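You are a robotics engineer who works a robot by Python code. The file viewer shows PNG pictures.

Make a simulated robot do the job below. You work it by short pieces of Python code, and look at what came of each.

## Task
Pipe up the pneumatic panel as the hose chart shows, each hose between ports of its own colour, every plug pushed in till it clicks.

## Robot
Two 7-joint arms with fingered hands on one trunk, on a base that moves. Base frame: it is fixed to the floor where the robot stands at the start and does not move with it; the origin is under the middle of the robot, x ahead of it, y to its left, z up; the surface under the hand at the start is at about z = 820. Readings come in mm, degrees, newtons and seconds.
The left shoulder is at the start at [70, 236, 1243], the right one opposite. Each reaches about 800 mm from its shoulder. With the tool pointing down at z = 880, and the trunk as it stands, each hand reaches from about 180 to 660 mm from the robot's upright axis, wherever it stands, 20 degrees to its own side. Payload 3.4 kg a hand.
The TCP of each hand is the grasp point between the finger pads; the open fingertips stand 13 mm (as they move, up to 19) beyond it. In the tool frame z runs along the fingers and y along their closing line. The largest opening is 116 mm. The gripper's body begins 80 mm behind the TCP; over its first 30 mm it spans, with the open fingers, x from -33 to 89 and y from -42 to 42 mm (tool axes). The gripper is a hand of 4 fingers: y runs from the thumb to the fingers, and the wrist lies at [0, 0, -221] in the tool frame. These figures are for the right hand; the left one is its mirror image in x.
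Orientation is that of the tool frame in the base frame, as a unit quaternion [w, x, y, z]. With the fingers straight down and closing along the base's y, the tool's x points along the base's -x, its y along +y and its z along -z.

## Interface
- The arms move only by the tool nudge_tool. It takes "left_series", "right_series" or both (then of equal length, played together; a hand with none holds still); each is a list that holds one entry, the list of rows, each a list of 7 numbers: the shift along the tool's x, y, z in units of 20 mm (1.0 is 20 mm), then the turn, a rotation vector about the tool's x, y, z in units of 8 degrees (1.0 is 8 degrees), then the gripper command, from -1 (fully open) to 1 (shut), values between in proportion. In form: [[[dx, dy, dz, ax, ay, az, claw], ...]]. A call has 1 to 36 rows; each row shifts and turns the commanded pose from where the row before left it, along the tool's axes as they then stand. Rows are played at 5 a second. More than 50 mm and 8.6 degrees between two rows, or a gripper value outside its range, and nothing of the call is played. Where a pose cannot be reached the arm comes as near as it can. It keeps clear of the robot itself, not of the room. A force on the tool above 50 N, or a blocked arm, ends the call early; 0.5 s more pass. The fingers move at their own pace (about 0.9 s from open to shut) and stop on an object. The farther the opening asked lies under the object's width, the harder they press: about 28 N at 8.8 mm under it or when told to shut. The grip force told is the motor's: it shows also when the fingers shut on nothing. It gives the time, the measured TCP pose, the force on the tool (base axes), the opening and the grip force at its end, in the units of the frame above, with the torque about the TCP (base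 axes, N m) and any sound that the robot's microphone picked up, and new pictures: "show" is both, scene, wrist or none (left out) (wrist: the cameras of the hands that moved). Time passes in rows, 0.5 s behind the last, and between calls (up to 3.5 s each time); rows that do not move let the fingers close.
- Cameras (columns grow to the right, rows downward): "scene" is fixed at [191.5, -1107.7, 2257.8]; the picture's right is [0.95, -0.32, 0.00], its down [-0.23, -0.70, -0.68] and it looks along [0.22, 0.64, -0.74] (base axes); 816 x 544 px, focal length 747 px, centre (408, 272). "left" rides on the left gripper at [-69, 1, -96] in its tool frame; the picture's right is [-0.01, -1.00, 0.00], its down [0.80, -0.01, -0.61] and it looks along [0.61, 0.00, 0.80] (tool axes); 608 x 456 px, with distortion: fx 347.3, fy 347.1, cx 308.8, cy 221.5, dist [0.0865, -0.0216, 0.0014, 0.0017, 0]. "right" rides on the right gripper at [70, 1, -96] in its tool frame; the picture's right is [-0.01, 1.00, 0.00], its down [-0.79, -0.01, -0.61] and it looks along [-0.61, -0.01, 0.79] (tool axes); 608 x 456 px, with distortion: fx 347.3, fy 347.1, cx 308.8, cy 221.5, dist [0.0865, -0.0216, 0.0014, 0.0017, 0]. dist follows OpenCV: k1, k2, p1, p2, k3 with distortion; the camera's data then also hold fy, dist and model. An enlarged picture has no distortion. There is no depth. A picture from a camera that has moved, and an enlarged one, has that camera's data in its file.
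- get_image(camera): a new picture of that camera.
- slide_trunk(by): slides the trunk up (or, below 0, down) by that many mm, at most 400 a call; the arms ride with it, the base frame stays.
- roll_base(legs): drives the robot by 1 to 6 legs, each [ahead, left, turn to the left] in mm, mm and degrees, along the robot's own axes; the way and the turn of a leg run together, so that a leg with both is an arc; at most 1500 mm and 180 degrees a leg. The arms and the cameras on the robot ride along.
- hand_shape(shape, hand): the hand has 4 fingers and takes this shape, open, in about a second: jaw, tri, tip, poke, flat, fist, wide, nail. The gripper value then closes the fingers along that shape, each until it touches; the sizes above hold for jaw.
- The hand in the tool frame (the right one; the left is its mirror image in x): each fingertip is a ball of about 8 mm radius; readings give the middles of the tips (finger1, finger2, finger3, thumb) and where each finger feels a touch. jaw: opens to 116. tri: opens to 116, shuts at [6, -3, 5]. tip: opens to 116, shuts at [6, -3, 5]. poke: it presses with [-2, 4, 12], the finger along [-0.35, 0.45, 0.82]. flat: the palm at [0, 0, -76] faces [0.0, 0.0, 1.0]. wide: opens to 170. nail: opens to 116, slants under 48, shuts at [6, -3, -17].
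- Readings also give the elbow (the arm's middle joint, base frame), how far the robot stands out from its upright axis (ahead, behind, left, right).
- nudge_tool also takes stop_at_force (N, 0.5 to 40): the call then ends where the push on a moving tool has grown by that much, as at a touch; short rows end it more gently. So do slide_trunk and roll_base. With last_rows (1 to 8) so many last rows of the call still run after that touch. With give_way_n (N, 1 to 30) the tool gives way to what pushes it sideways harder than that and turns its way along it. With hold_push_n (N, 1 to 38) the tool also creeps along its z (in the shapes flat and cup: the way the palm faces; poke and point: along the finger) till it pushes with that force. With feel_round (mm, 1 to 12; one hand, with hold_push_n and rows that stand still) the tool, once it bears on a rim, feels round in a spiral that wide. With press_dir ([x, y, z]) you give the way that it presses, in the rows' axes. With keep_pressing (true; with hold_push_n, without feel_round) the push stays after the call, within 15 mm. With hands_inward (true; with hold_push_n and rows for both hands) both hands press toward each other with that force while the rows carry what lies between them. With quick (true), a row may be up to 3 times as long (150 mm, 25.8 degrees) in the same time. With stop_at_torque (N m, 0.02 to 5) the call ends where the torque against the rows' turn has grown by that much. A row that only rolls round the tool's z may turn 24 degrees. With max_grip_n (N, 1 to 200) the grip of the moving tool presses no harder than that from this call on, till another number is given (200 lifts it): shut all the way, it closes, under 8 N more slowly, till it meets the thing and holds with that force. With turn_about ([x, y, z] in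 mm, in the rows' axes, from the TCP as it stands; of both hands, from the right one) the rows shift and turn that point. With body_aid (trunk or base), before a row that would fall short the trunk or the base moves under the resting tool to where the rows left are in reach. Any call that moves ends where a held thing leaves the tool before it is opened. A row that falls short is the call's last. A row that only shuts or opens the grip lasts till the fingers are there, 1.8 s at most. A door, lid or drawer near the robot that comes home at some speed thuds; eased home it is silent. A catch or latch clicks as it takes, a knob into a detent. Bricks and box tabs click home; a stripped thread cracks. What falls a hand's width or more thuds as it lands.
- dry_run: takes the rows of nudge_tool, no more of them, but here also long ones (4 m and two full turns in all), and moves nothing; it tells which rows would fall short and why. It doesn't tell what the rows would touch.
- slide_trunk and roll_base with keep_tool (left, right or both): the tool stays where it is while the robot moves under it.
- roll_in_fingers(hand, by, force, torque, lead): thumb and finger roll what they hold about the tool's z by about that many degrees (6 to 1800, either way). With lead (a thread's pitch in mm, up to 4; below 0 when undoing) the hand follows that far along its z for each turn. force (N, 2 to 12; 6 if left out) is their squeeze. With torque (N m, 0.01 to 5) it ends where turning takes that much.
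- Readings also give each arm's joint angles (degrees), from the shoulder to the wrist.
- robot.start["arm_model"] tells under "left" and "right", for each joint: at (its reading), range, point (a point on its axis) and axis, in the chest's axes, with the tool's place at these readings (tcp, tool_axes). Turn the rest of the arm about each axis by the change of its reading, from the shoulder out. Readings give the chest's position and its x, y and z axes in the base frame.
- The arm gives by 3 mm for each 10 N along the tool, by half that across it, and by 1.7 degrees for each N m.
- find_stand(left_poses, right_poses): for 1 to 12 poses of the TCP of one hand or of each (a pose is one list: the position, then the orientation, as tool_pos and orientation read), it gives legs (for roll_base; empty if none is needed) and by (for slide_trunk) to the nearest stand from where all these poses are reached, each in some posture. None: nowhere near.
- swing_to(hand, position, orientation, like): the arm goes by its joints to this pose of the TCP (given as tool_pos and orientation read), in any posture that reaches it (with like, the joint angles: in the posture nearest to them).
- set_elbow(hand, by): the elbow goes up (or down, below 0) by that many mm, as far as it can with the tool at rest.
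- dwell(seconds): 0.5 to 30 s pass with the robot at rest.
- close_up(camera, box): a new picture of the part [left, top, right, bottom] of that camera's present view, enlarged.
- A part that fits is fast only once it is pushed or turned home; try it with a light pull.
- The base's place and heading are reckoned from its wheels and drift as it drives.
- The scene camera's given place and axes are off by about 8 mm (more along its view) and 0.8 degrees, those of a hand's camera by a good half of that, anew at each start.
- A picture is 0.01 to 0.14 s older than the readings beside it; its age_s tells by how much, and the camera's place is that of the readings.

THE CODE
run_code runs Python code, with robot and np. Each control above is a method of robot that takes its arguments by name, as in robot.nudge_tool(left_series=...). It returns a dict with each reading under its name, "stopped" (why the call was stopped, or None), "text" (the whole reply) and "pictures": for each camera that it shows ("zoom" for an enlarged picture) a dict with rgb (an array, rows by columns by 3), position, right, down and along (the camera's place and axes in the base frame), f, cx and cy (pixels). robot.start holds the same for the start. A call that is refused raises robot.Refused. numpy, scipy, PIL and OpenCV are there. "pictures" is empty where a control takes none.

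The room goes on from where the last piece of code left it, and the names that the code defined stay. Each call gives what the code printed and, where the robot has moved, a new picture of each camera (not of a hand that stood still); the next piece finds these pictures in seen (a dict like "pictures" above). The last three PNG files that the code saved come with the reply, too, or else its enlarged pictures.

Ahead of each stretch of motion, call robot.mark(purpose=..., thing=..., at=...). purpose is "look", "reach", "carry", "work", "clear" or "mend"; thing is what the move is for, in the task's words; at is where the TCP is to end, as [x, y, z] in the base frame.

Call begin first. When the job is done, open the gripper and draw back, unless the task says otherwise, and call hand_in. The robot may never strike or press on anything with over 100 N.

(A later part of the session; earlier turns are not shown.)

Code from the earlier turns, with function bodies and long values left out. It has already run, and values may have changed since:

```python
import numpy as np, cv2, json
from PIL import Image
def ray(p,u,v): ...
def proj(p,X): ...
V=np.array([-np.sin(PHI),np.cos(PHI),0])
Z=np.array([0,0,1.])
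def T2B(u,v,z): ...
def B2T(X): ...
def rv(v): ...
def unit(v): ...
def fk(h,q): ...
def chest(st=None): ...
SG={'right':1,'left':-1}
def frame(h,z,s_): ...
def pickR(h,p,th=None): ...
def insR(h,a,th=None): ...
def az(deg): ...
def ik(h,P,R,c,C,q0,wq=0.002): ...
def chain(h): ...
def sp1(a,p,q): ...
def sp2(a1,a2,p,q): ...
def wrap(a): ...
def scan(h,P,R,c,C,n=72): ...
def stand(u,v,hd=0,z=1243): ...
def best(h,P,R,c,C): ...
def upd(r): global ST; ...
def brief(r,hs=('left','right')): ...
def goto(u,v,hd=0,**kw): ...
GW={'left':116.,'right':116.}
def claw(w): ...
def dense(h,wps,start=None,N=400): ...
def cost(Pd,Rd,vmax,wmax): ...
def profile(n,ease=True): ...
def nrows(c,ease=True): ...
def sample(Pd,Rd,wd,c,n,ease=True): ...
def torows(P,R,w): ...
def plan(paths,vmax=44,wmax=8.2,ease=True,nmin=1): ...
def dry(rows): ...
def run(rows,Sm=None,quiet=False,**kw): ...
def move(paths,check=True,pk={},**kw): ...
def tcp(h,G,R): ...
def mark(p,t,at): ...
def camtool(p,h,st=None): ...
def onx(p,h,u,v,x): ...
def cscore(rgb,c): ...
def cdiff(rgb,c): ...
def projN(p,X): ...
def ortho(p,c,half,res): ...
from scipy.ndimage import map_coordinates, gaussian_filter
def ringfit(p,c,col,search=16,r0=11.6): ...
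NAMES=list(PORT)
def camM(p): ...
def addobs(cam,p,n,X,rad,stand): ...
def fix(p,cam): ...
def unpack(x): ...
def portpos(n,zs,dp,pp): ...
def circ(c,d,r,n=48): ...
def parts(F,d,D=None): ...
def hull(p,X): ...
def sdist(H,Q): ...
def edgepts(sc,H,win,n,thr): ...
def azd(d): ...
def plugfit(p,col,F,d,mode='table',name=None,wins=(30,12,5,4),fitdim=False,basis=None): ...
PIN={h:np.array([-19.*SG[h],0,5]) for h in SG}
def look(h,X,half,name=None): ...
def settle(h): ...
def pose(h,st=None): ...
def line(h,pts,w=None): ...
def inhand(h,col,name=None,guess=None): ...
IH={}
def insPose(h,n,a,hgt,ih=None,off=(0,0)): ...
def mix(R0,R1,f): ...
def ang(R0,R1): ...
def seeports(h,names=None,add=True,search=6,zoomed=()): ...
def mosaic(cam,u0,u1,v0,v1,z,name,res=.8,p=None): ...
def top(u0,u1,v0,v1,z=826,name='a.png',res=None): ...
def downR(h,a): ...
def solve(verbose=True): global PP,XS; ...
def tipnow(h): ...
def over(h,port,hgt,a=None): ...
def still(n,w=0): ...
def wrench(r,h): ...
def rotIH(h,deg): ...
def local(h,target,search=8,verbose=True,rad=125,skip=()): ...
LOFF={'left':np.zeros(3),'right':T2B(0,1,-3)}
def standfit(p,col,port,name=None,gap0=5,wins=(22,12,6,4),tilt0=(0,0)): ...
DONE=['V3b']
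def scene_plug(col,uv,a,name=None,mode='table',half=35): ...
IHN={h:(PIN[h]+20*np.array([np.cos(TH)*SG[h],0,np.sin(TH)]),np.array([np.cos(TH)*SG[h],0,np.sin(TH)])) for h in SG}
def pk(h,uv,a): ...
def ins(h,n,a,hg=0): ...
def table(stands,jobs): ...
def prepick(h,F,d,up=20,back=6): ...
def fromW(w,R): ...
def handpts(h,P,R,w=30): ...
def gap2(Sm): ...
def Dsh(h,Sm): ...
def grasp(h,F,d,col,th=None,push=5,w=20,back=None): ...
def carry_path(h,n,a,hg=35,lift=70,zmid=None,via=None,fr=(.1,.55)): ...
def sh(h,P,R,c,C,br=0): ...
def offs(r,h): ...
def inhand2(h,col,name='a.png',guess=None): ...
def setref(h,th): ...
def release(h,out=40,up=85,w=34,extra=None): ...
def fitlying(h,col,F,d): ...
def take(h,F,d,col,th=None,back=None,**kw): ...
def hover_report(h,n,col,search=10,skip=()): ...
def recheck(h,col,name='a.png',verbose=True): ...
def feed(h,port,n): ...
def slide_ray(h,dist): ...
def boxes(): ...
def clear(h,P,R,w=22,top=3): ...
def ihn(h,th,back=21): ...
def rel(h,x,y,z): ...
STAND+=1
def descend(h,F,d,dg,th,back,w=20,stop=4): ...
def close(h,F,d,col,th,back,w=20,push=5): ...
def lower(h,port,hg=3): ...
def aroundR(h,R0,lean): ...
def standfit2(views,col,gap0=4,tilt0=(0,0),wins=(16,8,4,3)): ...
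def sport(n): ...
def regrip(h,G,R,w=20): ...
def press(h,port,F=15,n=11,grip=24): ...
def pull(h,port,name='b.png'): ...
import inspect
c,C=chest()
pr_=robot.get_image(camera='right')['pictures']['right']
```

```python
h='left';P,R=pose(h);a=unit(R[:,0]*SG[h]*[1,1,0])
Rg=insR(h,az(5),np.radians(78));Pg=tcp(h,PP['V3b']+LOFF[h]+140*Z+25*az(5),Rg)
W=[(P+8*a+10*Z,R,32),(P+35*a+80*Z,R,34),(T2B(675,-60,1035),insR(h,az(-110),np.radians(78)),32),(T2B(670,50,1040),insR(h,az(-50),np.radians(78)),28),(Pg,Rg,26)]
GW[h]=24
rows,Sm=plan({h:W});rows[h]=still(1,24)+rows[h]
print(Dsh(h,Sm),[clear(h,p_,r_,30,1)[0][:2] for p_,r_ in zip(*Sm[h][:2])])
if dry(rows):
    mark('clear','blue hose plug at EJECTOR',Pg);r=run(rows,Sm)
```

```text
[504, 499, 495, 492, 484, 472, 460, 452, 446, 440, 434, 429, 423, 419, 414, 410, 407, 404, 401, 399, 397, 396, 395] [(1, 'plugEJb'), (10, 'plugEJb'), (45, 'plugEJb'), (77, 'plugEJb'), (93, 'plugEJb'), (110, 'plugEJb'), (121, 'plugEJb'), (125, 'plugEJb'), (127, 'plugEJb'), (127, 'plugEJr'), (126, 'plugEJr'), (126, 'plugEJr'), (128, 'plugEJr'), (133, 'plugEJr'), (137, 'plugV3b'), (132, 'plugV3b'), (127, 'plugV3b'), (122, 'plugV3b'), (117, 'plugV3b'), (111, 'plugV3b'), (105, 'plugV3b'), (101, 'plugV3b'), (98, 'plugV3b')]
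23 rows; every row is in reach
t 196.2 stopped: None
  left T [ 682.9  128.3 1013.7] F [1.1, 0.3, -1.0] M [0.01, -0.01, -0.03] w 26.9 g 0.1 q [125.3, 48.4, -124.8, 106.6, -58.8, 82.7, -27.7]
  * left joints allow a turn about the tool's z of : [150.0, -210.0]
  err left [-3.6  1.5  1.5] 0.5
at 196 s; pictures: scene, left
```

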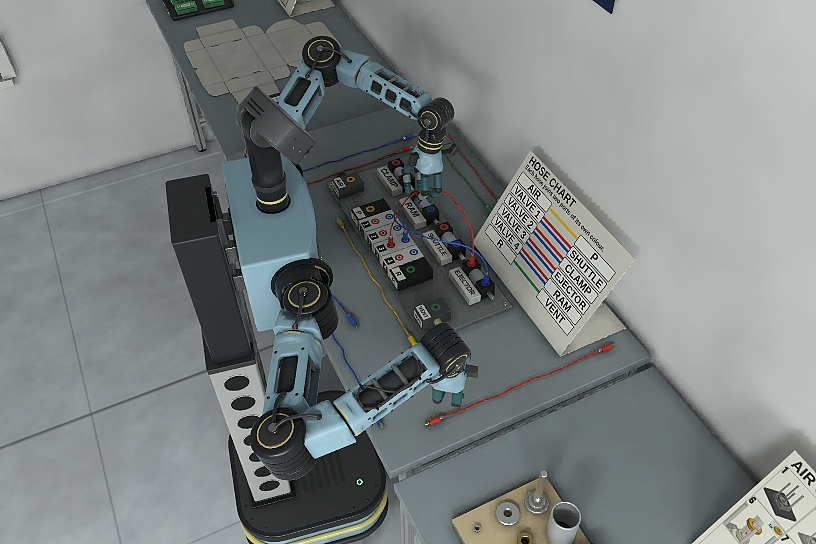

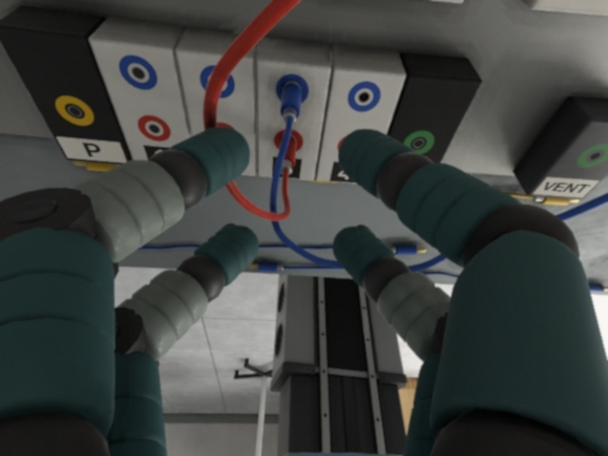

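```python
q=look('scene',T2B(690,40,930),150,'a.png')
port=local(h,'V3b',search=10,skip=tuple(DONE));print(B2T(port))
ql=look(h,port+15*Z,30);qs=look('scene',PP['V3b']+14*Z,30)
Fs,ds=standfit2([(ql,port,'b.png'),(qs,sport('V3b'),'c.png')],'b',gap0=2)
qq=look('scene',PP['EJb']+14*Z,30);standfit2([(qq,sport('EJb'),'c.png')],'b',gap0=1)
```

```text
local shift [ 1.5 -0.8 -3.1] rot [-0.1 -0.   0.1] [('R', 50, 0.5, 11.6), ('V1r', 72, 0.0, 11.39), ('V1b', 72, 0.1, 11.35), ('V2b', 42, 0.2, 11.38), ('V4b', 72, 0.1, 11.44)]
[642.5 130.6 865.8]
  stands: gap 1.2 lean u 1.8 v 1.4 deg [-0.2  0.2] [67, 92]
  stands: gap 0.7 lean u 0.4 v 0.9 deg [ 0.3 -0.1] [90]
at 196 s; pictures: a.png, b.png, c.png
```

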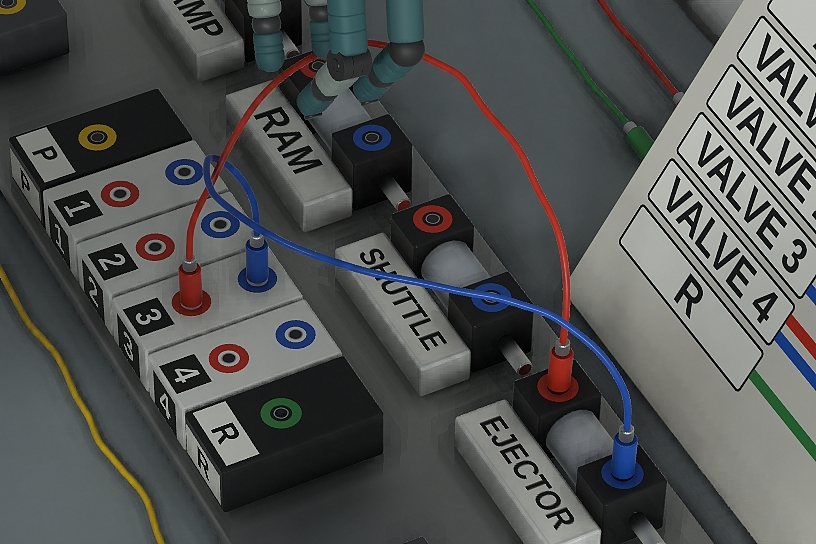

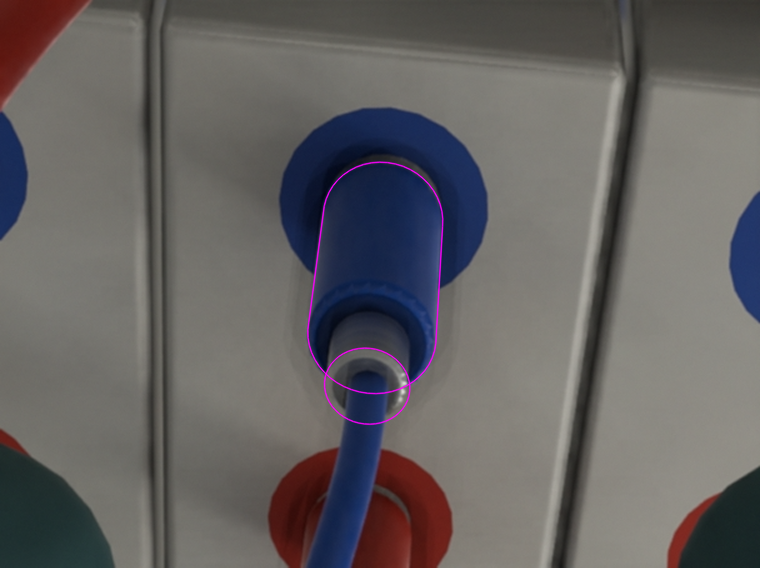

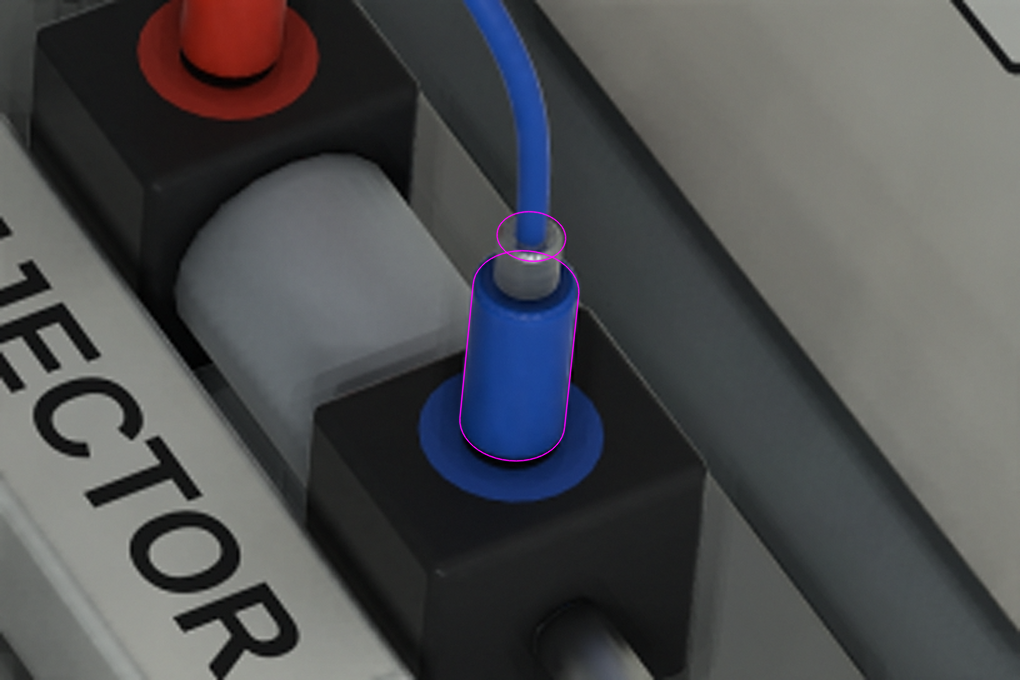

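```python
def hose3d(p,pts,col,q,thr=.1,zmin=822):
    sc=gaussian_filter(np.clip(cscore(q['rgb'],col),0,.3),1.);H,W=sc.shape
    for uv in pts:
        o,d=ray(p,*uv);ts=np.arange(30,520,1.);X=o+ts[:,None]*d;X=X[X[:,2]>zmin];I=projN(q,X)
        ok=(I[:,0]>0)&(I[:,0]<W-1)&(I[:,1]>0)&(I[:,1]<H-1);s_=np.where(ok,map_coordinates(sc,[I[:,1],I[:,0]],order=1),0)
        pk_=[i for i in range(1,len(s_)-1) if s_[i]>thr and s_[i]>=s_[max(0,i-6):i+7].max()]
        print(uv,[B2T(X[i]).round(0).tolist() for i in pk_])
pl_=fix(robot.get_image(camera='left')['pictures']['left'],'left')
hose3d(pl_,[(287,200),(275,217),(240,200),(211,110),(214,85),(240,45),(285,3)],'r',q)
hose3d(pl_,[(283,140),(275,200),(285,240),(320,262),(425,265),(580,210)],'b',q)
print(B2T(pose(h)[0]+pose(h)[1]@PIN[h]))
```

```text
Traceback (most recent call last):
  File "code124", line 9, in <module>
    hose3d(pl_,[(287,200),(275,217),(240,200),(211,110),(214,85),(240,45),(285,3)],'r',q)
    ~~~~~~^^^^^^^^^^^^^^^^^^^^^^^^^^^^^^^^^^^^^^^^^^^^^^^^^^^^^^^^^^^^^^^^^^^^^^^^^^^^^^^
  File "code124", line 5, in hose3d
    ok=(I[:,0]>0)&(I[:,0]<W-1)&(I[:,1]>0)&(I[:,1]<H-1);s_=np.where(ok,map_coordinates(sc,[I[:,1],I[:,0]],order=1),0)
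        ~^^^^^
TypeError: tuple indices must be integers or slices, not tuple
at 196 s; pictures: none, as the robot has not moved
```

```python
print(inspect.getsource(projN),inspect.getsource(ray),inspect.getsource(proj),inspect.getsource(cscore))
def hose3d(p,pts,col,q,thr=.1,zmin=822):
    sc=gaussian_filter(np.clip(cscore(q['rgb'],col),0,.3),1.);H,W=sc.shape
    for uv in pts:
        o,d=ray(p,*uv);ts=np.arange(30,520,1.);X=o+ts[:,None]*d;X=X[X[:,2]>zmin];I=np.array(projN(q,X)).T
        ok=(I[:,0]>0)&(I[:,0]<W-1)&(I[:,1]>0)&(I[:,1]<H-1);s_=np.where(ok,map_coordinates(sc,[I[:,1],I[:,0]],order=1),0)
        pk_=[i for i in range(1,len(s_)-1) if s_[i]>thr and s_[i]>=s_[max(0,i-6):i+7].max() and s_[i]>s_[i-1]]
        print(uv,[B2T(X[i]).round(0).tolist() for i in pk_])
hose3d(pl_,[(287,200),(275,217),(240,200),(211,110),(214,85),(240,45),(285,3)],'r',q)
hose3d(pl_,[(283,140),(275,200),(285,240),(320,262),(425,265),(580,210)],'b',q)
print(B2T(pose(h)[0]+pose(h)[1]@PIN[h]))
```

```text
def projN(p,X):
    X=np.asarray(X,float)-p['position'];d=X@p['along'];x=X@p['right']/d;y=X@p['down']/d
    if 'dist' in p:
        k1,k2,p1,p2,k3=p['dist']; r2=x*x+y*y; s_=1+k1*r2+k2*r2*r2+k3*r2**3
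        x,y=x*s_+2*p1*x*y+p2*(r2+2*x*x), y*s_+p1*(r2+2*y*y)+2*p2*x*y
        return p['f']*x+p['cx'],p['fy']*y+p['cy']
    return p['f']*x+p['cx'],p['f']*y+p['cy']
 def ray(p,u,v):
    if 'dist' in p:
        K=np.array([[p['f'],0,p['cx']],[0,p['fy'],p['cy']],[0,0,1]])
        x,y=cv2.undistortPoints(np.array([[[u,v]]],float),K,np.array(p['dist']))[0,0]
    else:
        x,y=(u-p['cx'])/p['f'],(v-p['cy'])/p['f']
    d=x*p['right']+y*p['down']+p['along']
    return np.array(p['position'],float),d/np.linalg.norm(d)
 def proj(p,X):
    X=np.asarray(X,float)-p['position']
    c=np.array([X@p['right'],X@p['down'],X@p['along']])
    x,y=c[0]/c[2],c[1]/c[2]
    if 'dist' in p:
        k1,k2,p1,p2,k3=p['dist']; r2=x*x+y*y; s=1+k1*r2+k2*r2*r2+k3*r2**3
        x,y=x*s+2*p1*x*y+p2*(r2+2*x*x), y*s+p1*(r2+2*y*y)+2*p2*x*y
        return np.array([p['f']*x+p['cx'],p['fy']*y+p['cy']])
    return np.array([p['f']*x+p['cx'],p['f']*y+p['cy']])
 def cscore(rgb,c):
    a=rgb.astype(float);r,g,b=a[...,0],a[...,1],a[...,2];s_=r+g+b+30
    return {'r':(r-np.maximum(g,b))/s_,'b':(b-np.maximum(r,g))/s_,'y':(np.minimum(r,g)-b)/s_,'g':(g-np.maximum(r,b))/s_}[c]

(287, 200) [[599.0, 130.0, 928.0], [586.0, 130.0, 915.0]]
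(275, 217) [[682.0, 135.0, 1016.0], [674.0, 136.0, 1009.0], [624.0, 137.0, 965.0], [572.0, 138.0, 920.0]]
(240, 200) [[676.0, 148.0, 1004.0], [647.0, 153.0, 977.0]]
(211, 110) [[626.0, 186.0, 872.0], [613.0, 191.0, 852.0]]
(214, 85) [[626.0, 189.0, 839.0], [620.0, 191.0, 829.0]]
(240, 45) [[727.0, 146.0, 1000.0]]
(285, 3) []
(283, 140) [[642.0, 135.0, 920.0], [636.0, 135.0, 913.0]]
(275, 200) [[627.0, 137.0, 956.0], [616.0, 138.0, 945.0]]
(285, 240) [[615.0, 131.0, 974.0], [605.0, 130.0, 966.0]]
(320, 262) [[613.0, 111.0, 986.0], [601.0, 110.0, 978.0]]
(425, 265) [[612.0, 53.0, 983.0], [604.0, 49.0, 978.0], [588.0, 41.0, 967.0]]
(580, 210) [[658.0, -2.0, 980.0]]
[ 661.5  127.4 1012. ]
at 196 s; pictures: none, as the robot has not moved
```

```python
Rg=insR(h,az(5),np.radians(78));G=port+22.5*Z
mark('reach','blue hose plug at VALVE 3',tcp(h,G,Rg))
W=[(tcp(h,G+T2B(17,9,100),Rg),Rg,28),(tcp(h,G+T2B(9,5,50),Rg),Rg,26),(tcp(h,G+T2B(1,0,6),Rg),Rg,22)]
r=move({h:W},pk=dict(vmax=30))
port=local(h,'V3b',search=8,skip=tuple(DONE));print(B2T(port))
ql=look(h,port+15*Z,30);Fs,ds=standfit2([(ql,port,'a.png')],'b',gap0=2)
P,R=pose(h);print('pinch-port',B2T(P+R@PIN[h]-port))
```

```text
6 rows; every row is in reach
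t 198.1 stopped: None
  left T [665.8 131.5 897.5] F [-0.6, 0.6, 0.1] M [0.0, 0.0, -0.01] w 22.0 g 0.0 q [110.0, 49.5, -126.9, 110.4, -73.1, 70.1, -23.5]
  * left joints allow a turn about the tool's z of : [150.0, -200.0]
  err left [1.8 1.7 1. ] 0.3
  local shift [ 2.8  1.8 -3.6] rot [-0.1  0.1 -0.1] [('V1b', 56, 0.2, 11.37), ('V2r', 51, 0.2, 11.43)]
[643.7 133.1 865.3]
  stands: gap -1.2 lean u -3.1 v 0.6 deg [-2.  -0.4] [98]
pinch-port [ 1.7 -0.7 30.1]
at 199 s; pictures: scene, left, a.png
```

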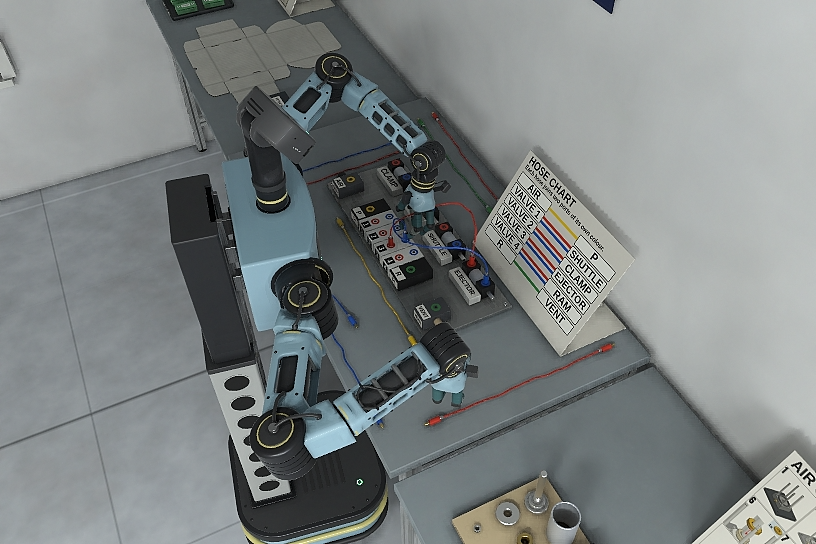

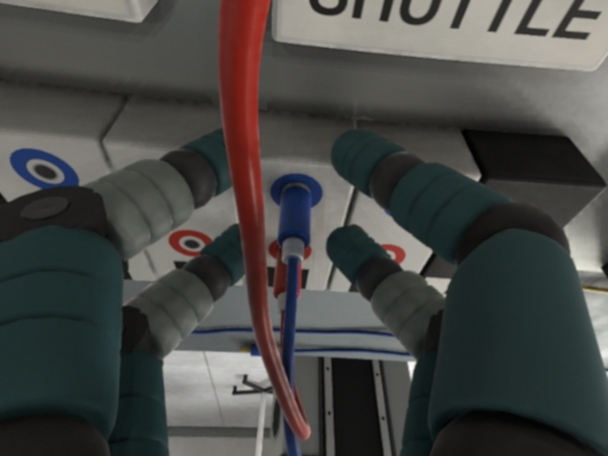

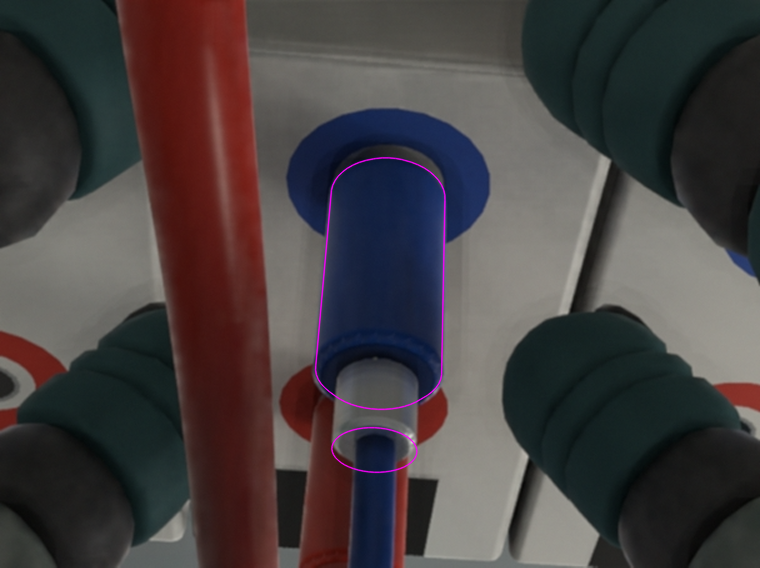

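```python
f_=ringfit(ql,port,'b',6,r0=11.4);print(B2T(f_[0]),f_[1:])
G=port+T2B(-1.,-.3,22.5)
r,o=regrip(h,G,Rg)
P,R=pose(h);print('pinch-port',B2T(P+R@PIN[h]-port),r[h+'_ft_force']);q=look(h,port+15*Z,26,'a.png')
```

```text
[643.8 132.8 865.3] (np.float64(11.505117559114186), 56)
  pinch err [-0.8 -0.9 -1.4]
t 201.9 stopped: None
  left T [662.2 134.  889.8] F [-0.7, -0.4, -1.0] M [0.02, -0.03, 0.01] w 0.0 g 12.5 q [107.7, 50.6, -125.0, 110.7, -74.9, 70.7, -22.9]
  * left_mean force : [-0.19, 0.23, 0.04]
  * left_touch : [None, [18.3, 6.4, 3.7], [19.7, -6.7, 3.6], None]
  * right_mean force : [-0.06, 0.22, 0.01]
  * left joints allow a turn about the tool's z of : [150.0, -200.0]
  touch offset -0.0 -> axis offset -0.0 (toward camera +), z 3.7, sep 11.6
pinch-port [-0.9 -0.2 22.7] [-0.7, -0.4, -1.0]
at 202 s; pictures: scene, left, a.png
```

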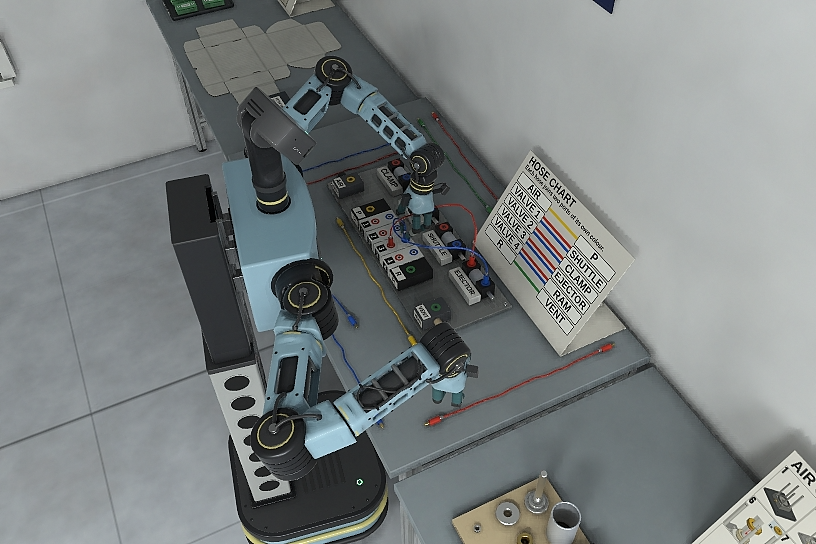

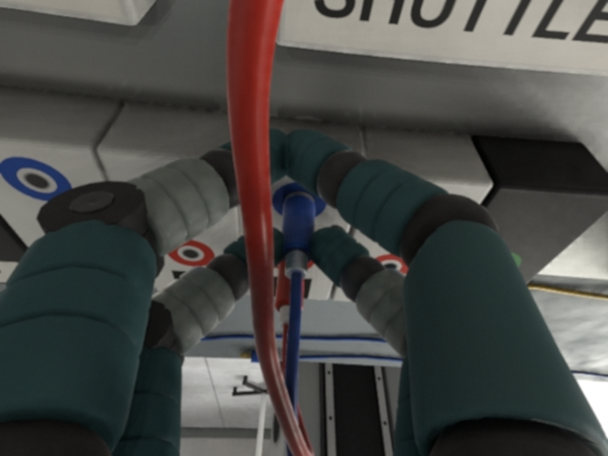

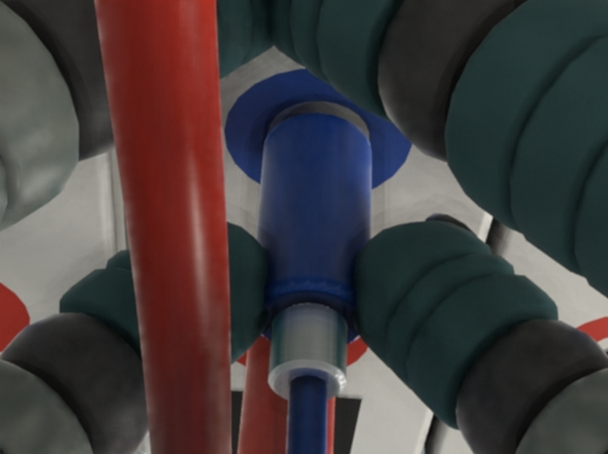

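```python
P,R=pose(h);IH[h]=(R.T@(port+1.7*Z-P),R.T@(-Z))
mark('work','blue hose plug into VALVE 3 port',P-2*Z)
r=run({h:still(2)},max_grip_n=22,quiet=True);offs(r,h)
r=press(h,port,n=9)
r=pull(h,port)
```

```text
touch offset -0.4 -> axis offset -0.9 (toward camera +), z 3.8, sep 11.6
t 204.4 stopped: None
  left T [662.3 133.7 887.7] F [0.6, 0.8, 14.1] M [-0.06, 0.25, -0.04] w 0.0 g 24.6 q [106.9, 50.3, -124.9, 109.8, -74.7, 70.5, -23.6]
  * left_mean force : [0.49, 1.06, 11.53]
  * left_touch : [None, [18.9, 5.8, 3.9], [18.8, -7.5, 3.6], None]
  * right_mean force : [-0.11, 0.05, -0.15]
  * left joints allow a turn about the tool's z of : [150.0, -200.0]
  touch offset 0.1 -> axis offset 0.4 (toward camera +), z 3.8, sep 11.1
  tip - port [ -1.4   1.  -13.7]
  pull: [-0.48, -0.54, -2.27] [-1.2, -0.4, -4.0] None tip - port [  0.1   1.  -11.3]
at 206 s; pictures: scene, a.png, b.png
```

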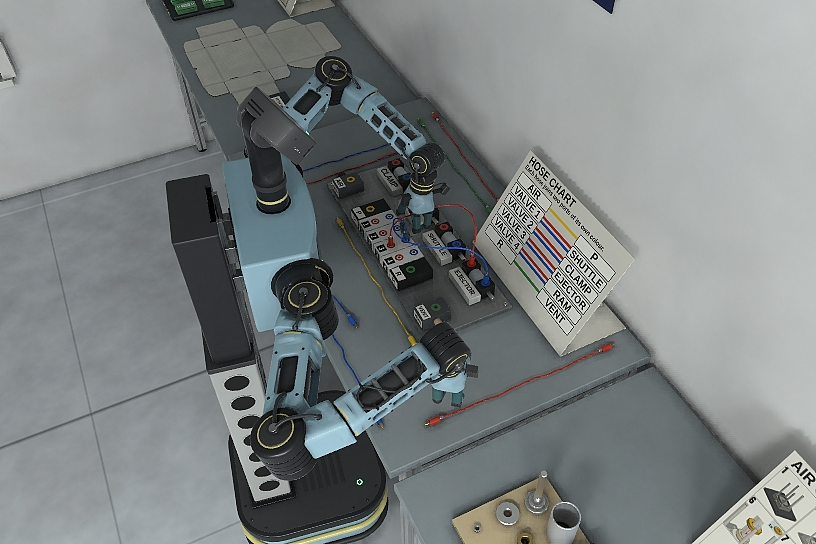

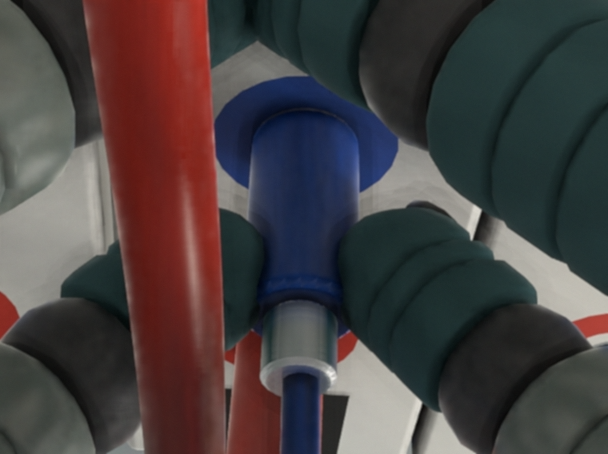

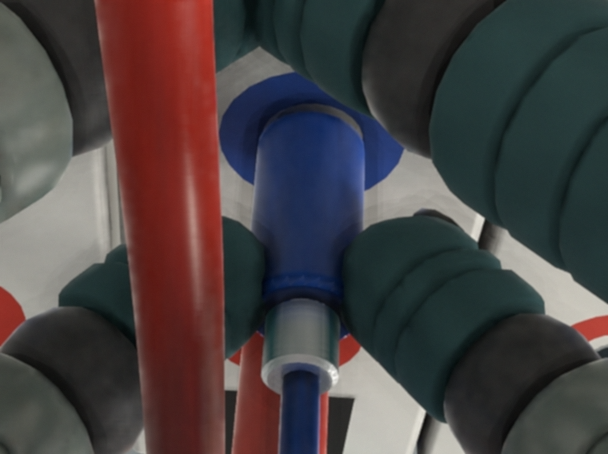

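```python
F,d=scene_plug('b',(420,-25),-85,'a.png')
c,C=chest()
Pp,Rp=prepick(h,F,d,22)
print(best(h,Pp,Rp,c,C),clear(h,Pp,Rp))
P,R=pose(h);a=unit(R[:,0]*SG[h]*[1,1,0])
W=[(P+2*a+10*Z,R,30),(P+14*a+70*Z+4*V,R,32),(P+15*a+140*Z+4*V,R,32),(T2B(540,90,1025),mix(R,Rp,.45),30),(T2B(440,10,930),mix(R,Rp,.9),28),(Pp,Rp,26)]
GW[h]=24
rows,Sm=plan({h:W});rows[h]=still(1,24)+rows[h]
print(Dsh(h,Sm),[clear(h,p_,r_,30,1)[0][:2] for p_,r_ in zip(*Sm[h][:2])]);dry(rows)
for a_ in(-40,-20,0,20):
    Pi,Ri=insPose(h,'V1b',a_,0,IHN[h]);print(a_,best(h,Pi,Ri,c,C),clear(h,Pi-12*Z,Ri))
```

```text
scene plug [419.3 -37.4 826.5] az -84.6 dz 0.00 (88, 34)
m5 n33 D=259 q=[-34.  65. -42. 139. 136.  -8. -37.] el=[ 334.  467. 1063.] [(83, 'plate', 6), (85, 'valves', 6), (128, 'VENT', 21)]
[378, 378, 382, 384, 385, 359, 326, 287, 247, 207, 172, 144, 120, 103, 98, 108, 130, 161, 202, 239, 259] [(6, 'plugV3b'), (6, 'plugV3b'), (38, 'plugV3b'), (79, 'plugV3b'), (114, 'plugV3b'), (112, 'plugV3b'), (108, 'plugV3b'), (104, 'plugV3r'), (100, 'plugV3r'), (99, 'plugV3r'), (103, 'plugV3r'), (108, 'plugV3r'), (111, 'plugV3r'), (110, 'plugV3r'), (105, 'plugV3r'), (102, 'plugV3r'), (92, 'valves'), (82, 'valves'), (77, 'valves'), (77, 'valves'), (79, 'plate')]
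21 rows; left hand would fall short: row 10, 11, 12, 13, 14, 15, 16, 17, 18, 19, 20, 21 (row 10: joint 4 at its end (1 is at the shoulder); short by 20.0 mm and 5.0 degrees; another posture of the arm reaches the last pose; with body_aid the robot looks for a place from which the rows are in reach)
-40 m25 n24 D=366 q=[  98.   62. -113.  113.   93.  -90.  110.] el=[ 535.  420. 1196.] [(2, 'valves', 27), (16, 'plugV3b', 33), (19, 'RAMlabel', 18)]
-20 m26 n24 D=378 q=[  97.   65. -111.  110.   97.  -88.  124.] el=[ 526.  428. 1192.] [(10, 'valves', 27), (19, 'RAMlabel', 18), (28, 'plugV3b', 33)]
0 m28 n26 D=383 q=[  97.   69. -111.  109.  100.  -86.  138.] el=[ 513.  439. 1190.] [(13, 'valves', 0), (21, 'RAMlabel', 27), (38, 'plugV3b', 15)]
20 m32 n32 D=380 q=[  99.   73. -113.  110.  -78.   83.  -26.] el=[ 494.  452. 1190.] [(10, 'valves', 18), (19, 'RAMlabel', 27), (41, 'RAM', 31)]
at 206 s; pictures: scene, a.png
```

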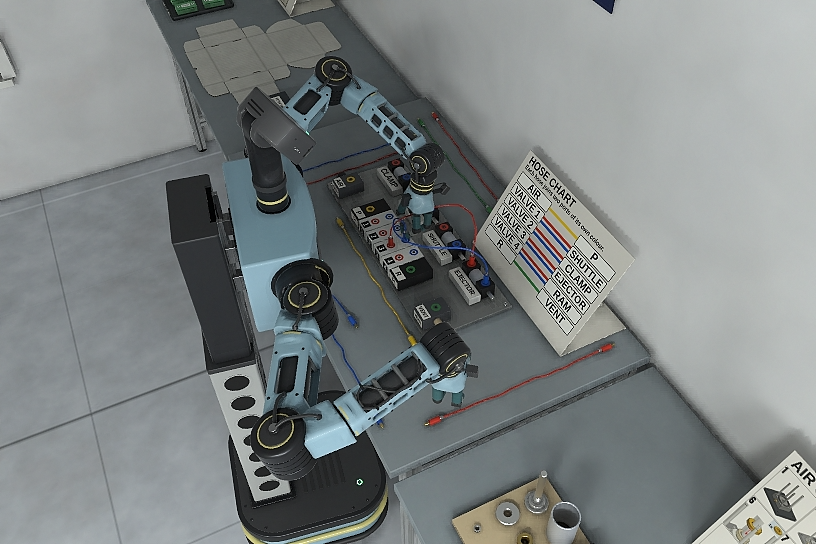

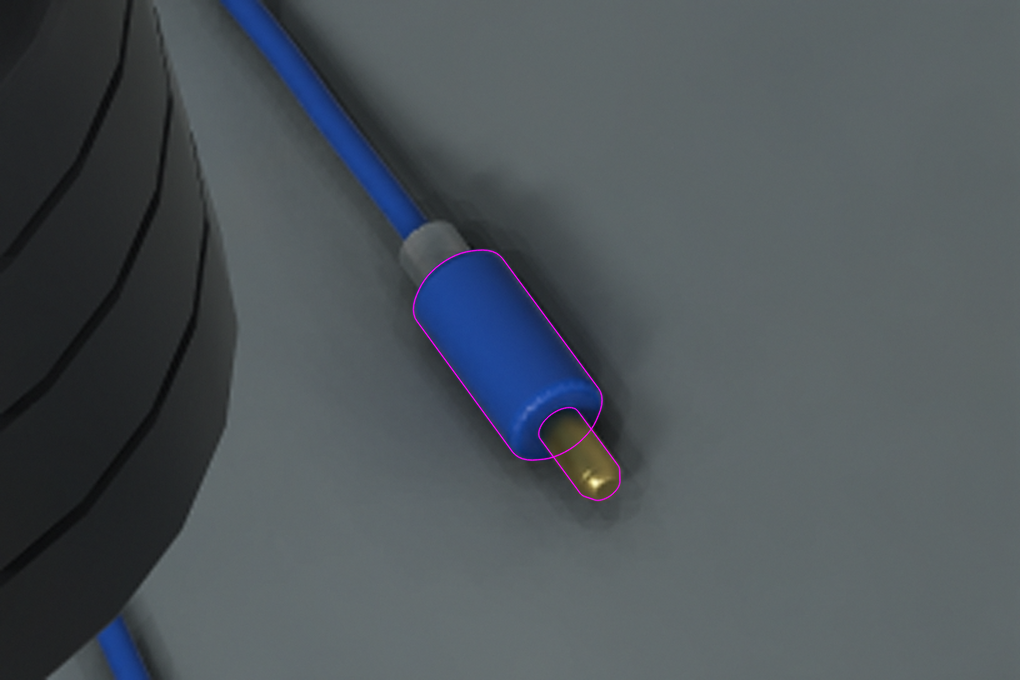

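```python
jobs={'L B2b':pk('left',(418,-17),-85),'L V1b0':ins('left','V1b',0),'L V1b-30':ins('left','V1b',-30),'R B2a100':pk('right',(385,420),100),'R B2a120':pk('right',(407,408),120),'R SHb90':ins('right','SHb',90),'R SHb0':ins('right','SHb',0),'R SHb-60':ins('right','SHb',-60),'R SHb-90':ins('right','SHb',-90),'L SHb-60':ins('left','SHb',-60)}
table([(u_,v_,0,1183) for u_ in(160,200,240) for v_ in(120,180,240)],jobs)
```

```text
L B2b    L V1b0  L V1b-30  R B2a100  R B2a120   R SHb90    R SHb0  R SHb-60  R SHb-90  L SHb-60
(160, 120, 0, 1183)        29/29     29/29     29/29     23/23     12/16    x(583)    x(630)     23/11     43/27    x(675)
(160, 180, 0, 1183)        37/37     31/31     25/25     31/35     21/29     23/23    x(616)     32/10     42/22    x(710)
(160, 240, 0, 1183)        29/32     21/21     13/13     33/37     25/41     30/30    x(608)     31/12     40/15    x(748)
(200, 120, 0, 1183)        25/25     32/30     28/28     23/23     13/18     20/20    x(591)      39/2     46/35    x(643)
(200, 180, 0, 1183)        27/33     32/29     30/30     36/36     24/31     30/30     19/19      39/2     45/30    x(679)
(200, 240, 0, 1183)        24/33     27/25     20/20     33/33     24/43     28/28     23/23      37/6     43/23    x(718)
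(240, 120, 0, 1183)        22/22     32/24     32/32     24/24     12/20     26/26     26/26      39/7     45/42    x(611)
(240, 180, 0, 1183)        27/30     35/23     30/30     36/36     22/32     28/28     29/29      38/2     46/36    x(649)
(240, 240, 0, 1183)        22/33     31/21     24/24     29/29     26/41     29/29     28/28      36/2     45/28    x(690)
at 206 s; pictures: none, as the robot has not moved
```

```python
P,R=pose(h);a=unit(R[:,0]*SG[h]*[1,1,0])
Pe=P+12*a+150*Z+4*V
W=[(P+2*a+10*Z,R,30),(P+12*a+70*Z+4*V,R,32),(Pe,R,32)]
GW[h]=24
rows,Sm=plan({h:W});rows[h]=still(1,24)+rows[h]
mark('clear','blue hose plug at VALVE 3',Pe)
r=run(rows,Sm)
q=look('scene',T2B(690,80,930),150,'a.png')
```

```text
t 208.4 stopped: None
  left T [ 676.7  137.6 1038.6] F [0.5, -0.2, -0.2] M [-0.01, 0.01, 0.02] w 30.9 g 0.0 q [121.9, 53.1, -115.3, 107.9, -61.6, 90.4, -25.1]
  * left joints allow a turn about the tool's z of : [150.0, -210.0]
  err left [ 0.7 -1.1 -1. ] 0.1
at 208 s; pictures: scene, left, a.png
```

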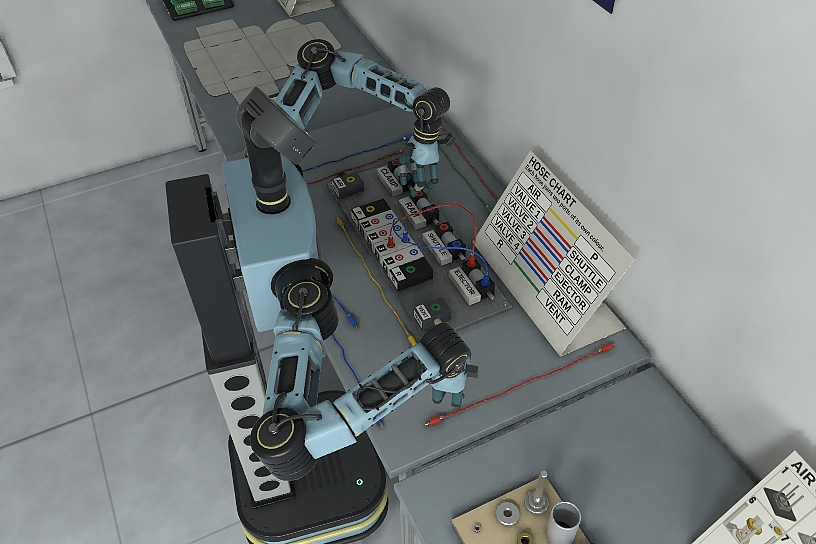

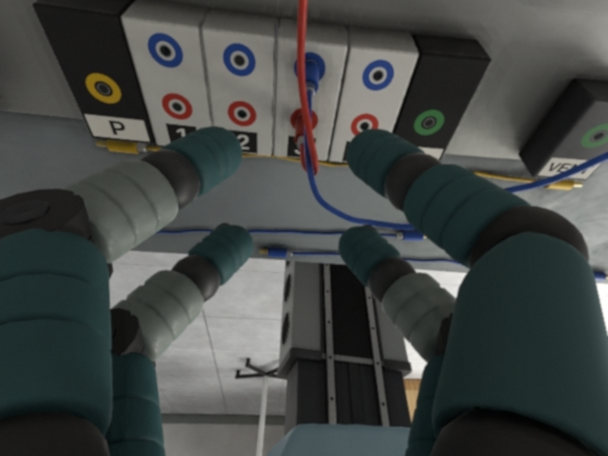

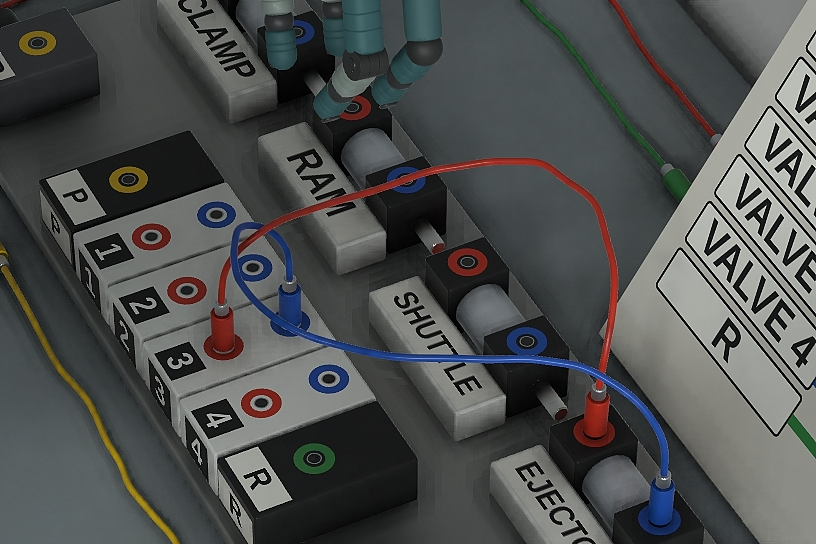

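```python
Pp,Rp=prepick(h,F,d,22)
mark('reach','blue hose plug (second blue hose)',Pp)
r=goto(200,190,0);STAND+=1
P,R=pose(h);print(B2T(P),B2T(pose('right')[0]))
c,C=chest()
W=[(fromW((545,310,1130),mix(R,Rp,.45)),mix(R,Rp,.45),30),(fromW((440,225,975),mix(R,Rp,.9)),mix(R,Rp,.9),28),(Pp,Rp,26)]
rows,Sm=plan({h:W})
NOW={k:pose(k) for k in SG}
print(Dsh(h,Sm),[clear(h,p_,r_,30,1)[0][:2] for p_,r_ in zip(*Sm[h][:2])],gap2(Sm));print([B2T(p_).round(0).tolist() for p_ in Sm[h][0][::2]]);dry(rows)
```

```text
base at [199.4 191.5   0. ] -0.20000000000000107 None
[ 606.7  408.6 1037.9] [ 516.3 -172.7 1034.1]
[388, 377, 359, 343, 329, 318, 310, 306, 305, 304, 304, 306, 311, 319, 332, 348, 359, 366] [(153, 'AIR'), (143, 'AIR'), (128, 'AIR'), (121, 'AIR'), (97, 'valves'), (80, 'valves'), (65, 'valves'), (52, 'valves'), (41, 'valves'), (30, 'plugV3r'), (11, 'plugV3r'), (11, 'plugV3r'), (13, 'valves'), (14, 'valves'), (22, 'valves'), (44, 'valves'), (68, 'valves'), (79, 'plate')] [470, 454, 425, 399, 374, 351, 327, 304, 283, 263, 245, 229, 215, 200, 190, 188, 189, 192]
[[607.0, 409.0, 1038.0], [606.0, 360.0, 1013.0], [604.0, 300.0, 984.0], [600.0, 242.0, 959.0], [594.0, 186.0, 939.0], [572.0, 133.0, 924.0], [535.0, 82.0, 910.0], [488.0, 34.0, 894.0], [431.0, -4.0, 874.0]]
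17 rows; every row is in reach
at 210 s; pictures: scene, right, left
```

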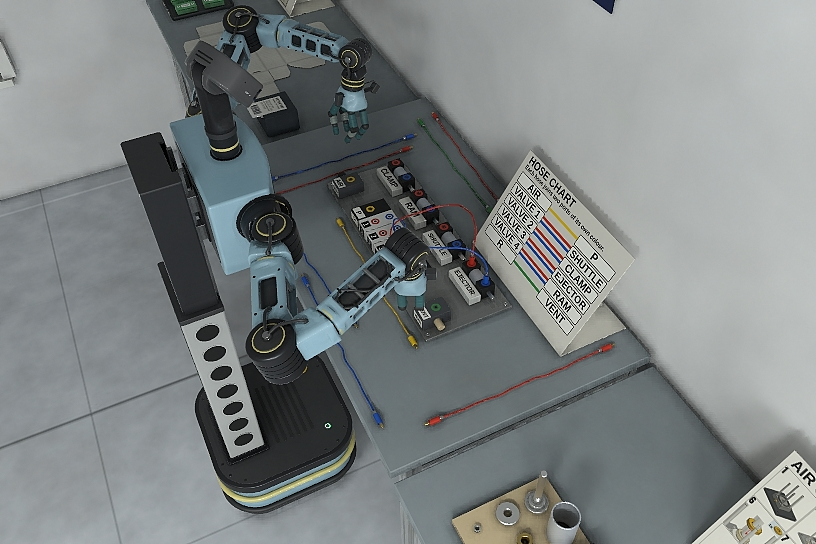

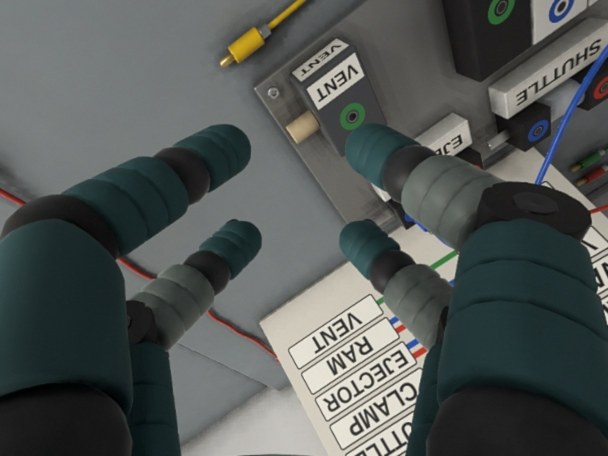

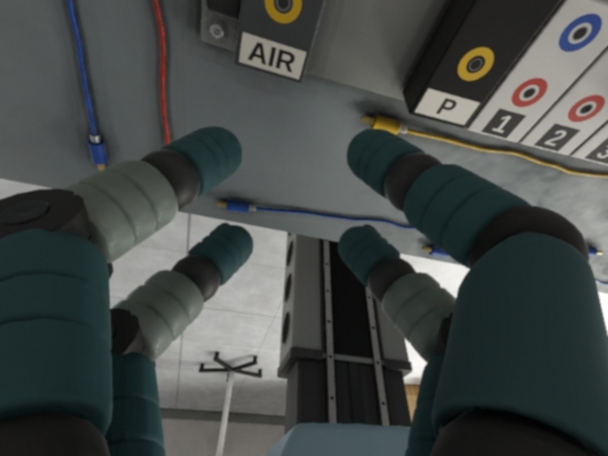

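```python
R1=pickR(h,az(-92),np.radians(25));R2=pickR(h,az(-86),np.radians(58))
W=[(fromW((515,305,1150),R1),R1,30),(fromW((440,225,1000),R2),R2,28),(Pp,Rp,26)]
rows,Sm=plan({h:W})
print(Dsh(h,Sm),[clear(h,p_,r_,30,1)[0][:2] for p_,r_ in zip(*Sm[h][:2])],min(gap2(Sm)));print([B2T(p_).round(0).tolist() for p_ in Sm[h][0][::2]])
if dry(rows):
    r=run(rows,Sm);F,d=fitlying(h,'b',F,d)
```

```text
[388, 383, 373, 363, 352, 340, 328, 317, 306, 296, 288, 282, 277, 276, 277, 274, 276, 286, 301, 321, 341, 357, 366] [(153, 'AIR'), (152, 'AIR'), (151, 'AIR'), (148, 'AIR'), (145, 'AIR'), (141, 'AIR'), (134, 'AIR'), (128, 'AIR'), (122, 'AIR'), (119, 'AIR'), (105, 'valves'), (93, 'valves'), (83, 'valves'), (75, 'valves'), (67, 'valves'), (59, 'valves'), (51, 'valves'), (46, 'valves'), (39, 'valves'), (44, 'valves'), (59, 'valves'), (73, 'valves'), (79, 'plate')] 192
[[607.0, 409.0, 1038.0], [603.0, 405.0, 1036.0], [595.0, 392.0, 1030.0], [584.0, 371.0, 1020.0], [569.0, 341.0, 1007.0], [553.0, 306.0, 991.0], [535.0, 265.0, 973.0], [516.0, 221.0, 954.0], [494.0, 156.0, 927.0], [470.0, 80.0, 897.0], [438.0, 14.0, 876.0], [417.0, -12.0, 869.0]]
22 rows; every row is in reach
t 215.5 stopped: None
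  left T [418.7 -15.6 871.1] F [0.1, -0.7, 0.2] M [-0.01, 0.0, 0.0] w 26.3 g 0.1 q [21.5, 21.2, -85.3, 113.4, -162.8, 19.9, -84.0]
  * left joints allow a turn about the tool's z of : [90.0, -180.0]
  err left [ 2.3 -4.2 -0.5] 0.4
  table [421.7 -39.1 826.5] -84.6 (98, 32)
  free5 [421.8 -40.1 825.3] -84.6 pitch 1.3 (101, 34)
  free  [421.8 -40.  825.3] -84.6 (100, 31)
at 215 s; pictures: scene, left, a.png
```

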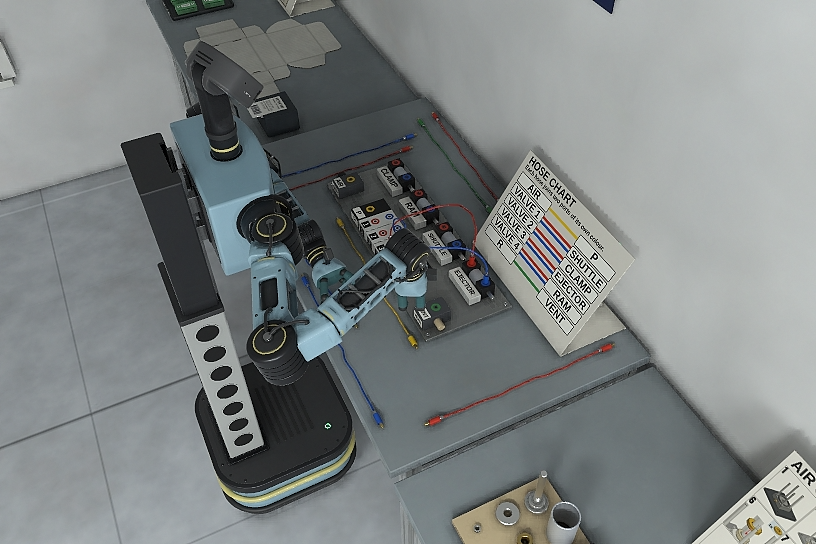

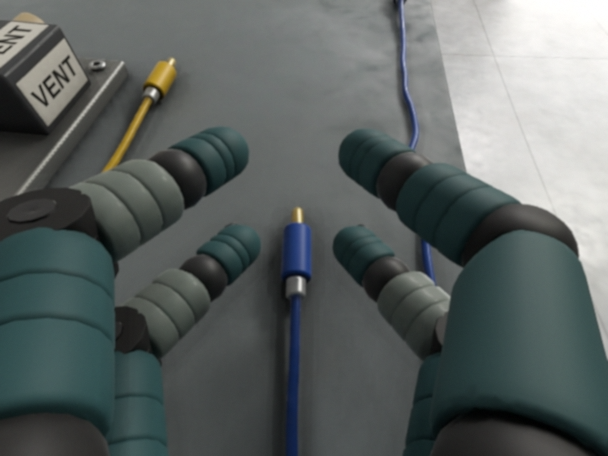

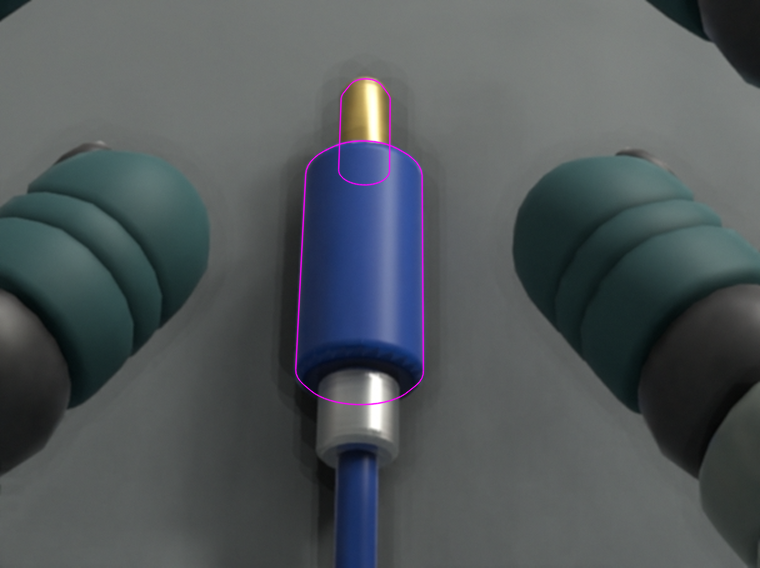

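```python
r=take(h,F,d,'b',th=np.radians(75),back=20)
```

```text
pinch err [-0.4  2.   0.7] [0.2, 0.9, 0.4]
t 219.1 stopped: None
  left T [418.2 -20.3 845. ] F [0.4, -0.2, 4.8] M [-0.02, -0.04, 0.0] w 2.8 g 12.3 q [19.2, 19.8, -85.1, 107.4, -159.5, 14.2, -89.7]
  * left_mean force : [0.03, 0.27, 4.44]
  * left_touch : [None, [20.4, 9.3, 7.1], [19.5, -5.8, 6.5], None]
  * right_mean force : [0.07, -0.14, 0.16]
  * left joints allow a turn about the tool's z of : [90.0, -190.0]
  touch offset -0.9 -> axis offset -2.4 (toward camera +), z 6.8, sep 12.5
  pinch [419.2 -20.4 826.7] [[-19.7, 4.6, 4.1], [19.2, 13.6, 5.1], [19.2, -11.4, 4.9], [-18.4, -5.7, 3.8]]
in hand F [14.2  0.6 23.8] theta 73.8 yaw -1.2 pinch behind 19.3 off-axis [-0.6 -1.  -0.2] (68, 30)
  ref [15.   0.6 24.9] theta 74.4 offset -1.5 behind 20.2
at 219 s; pictures: scene, left, a.png
```

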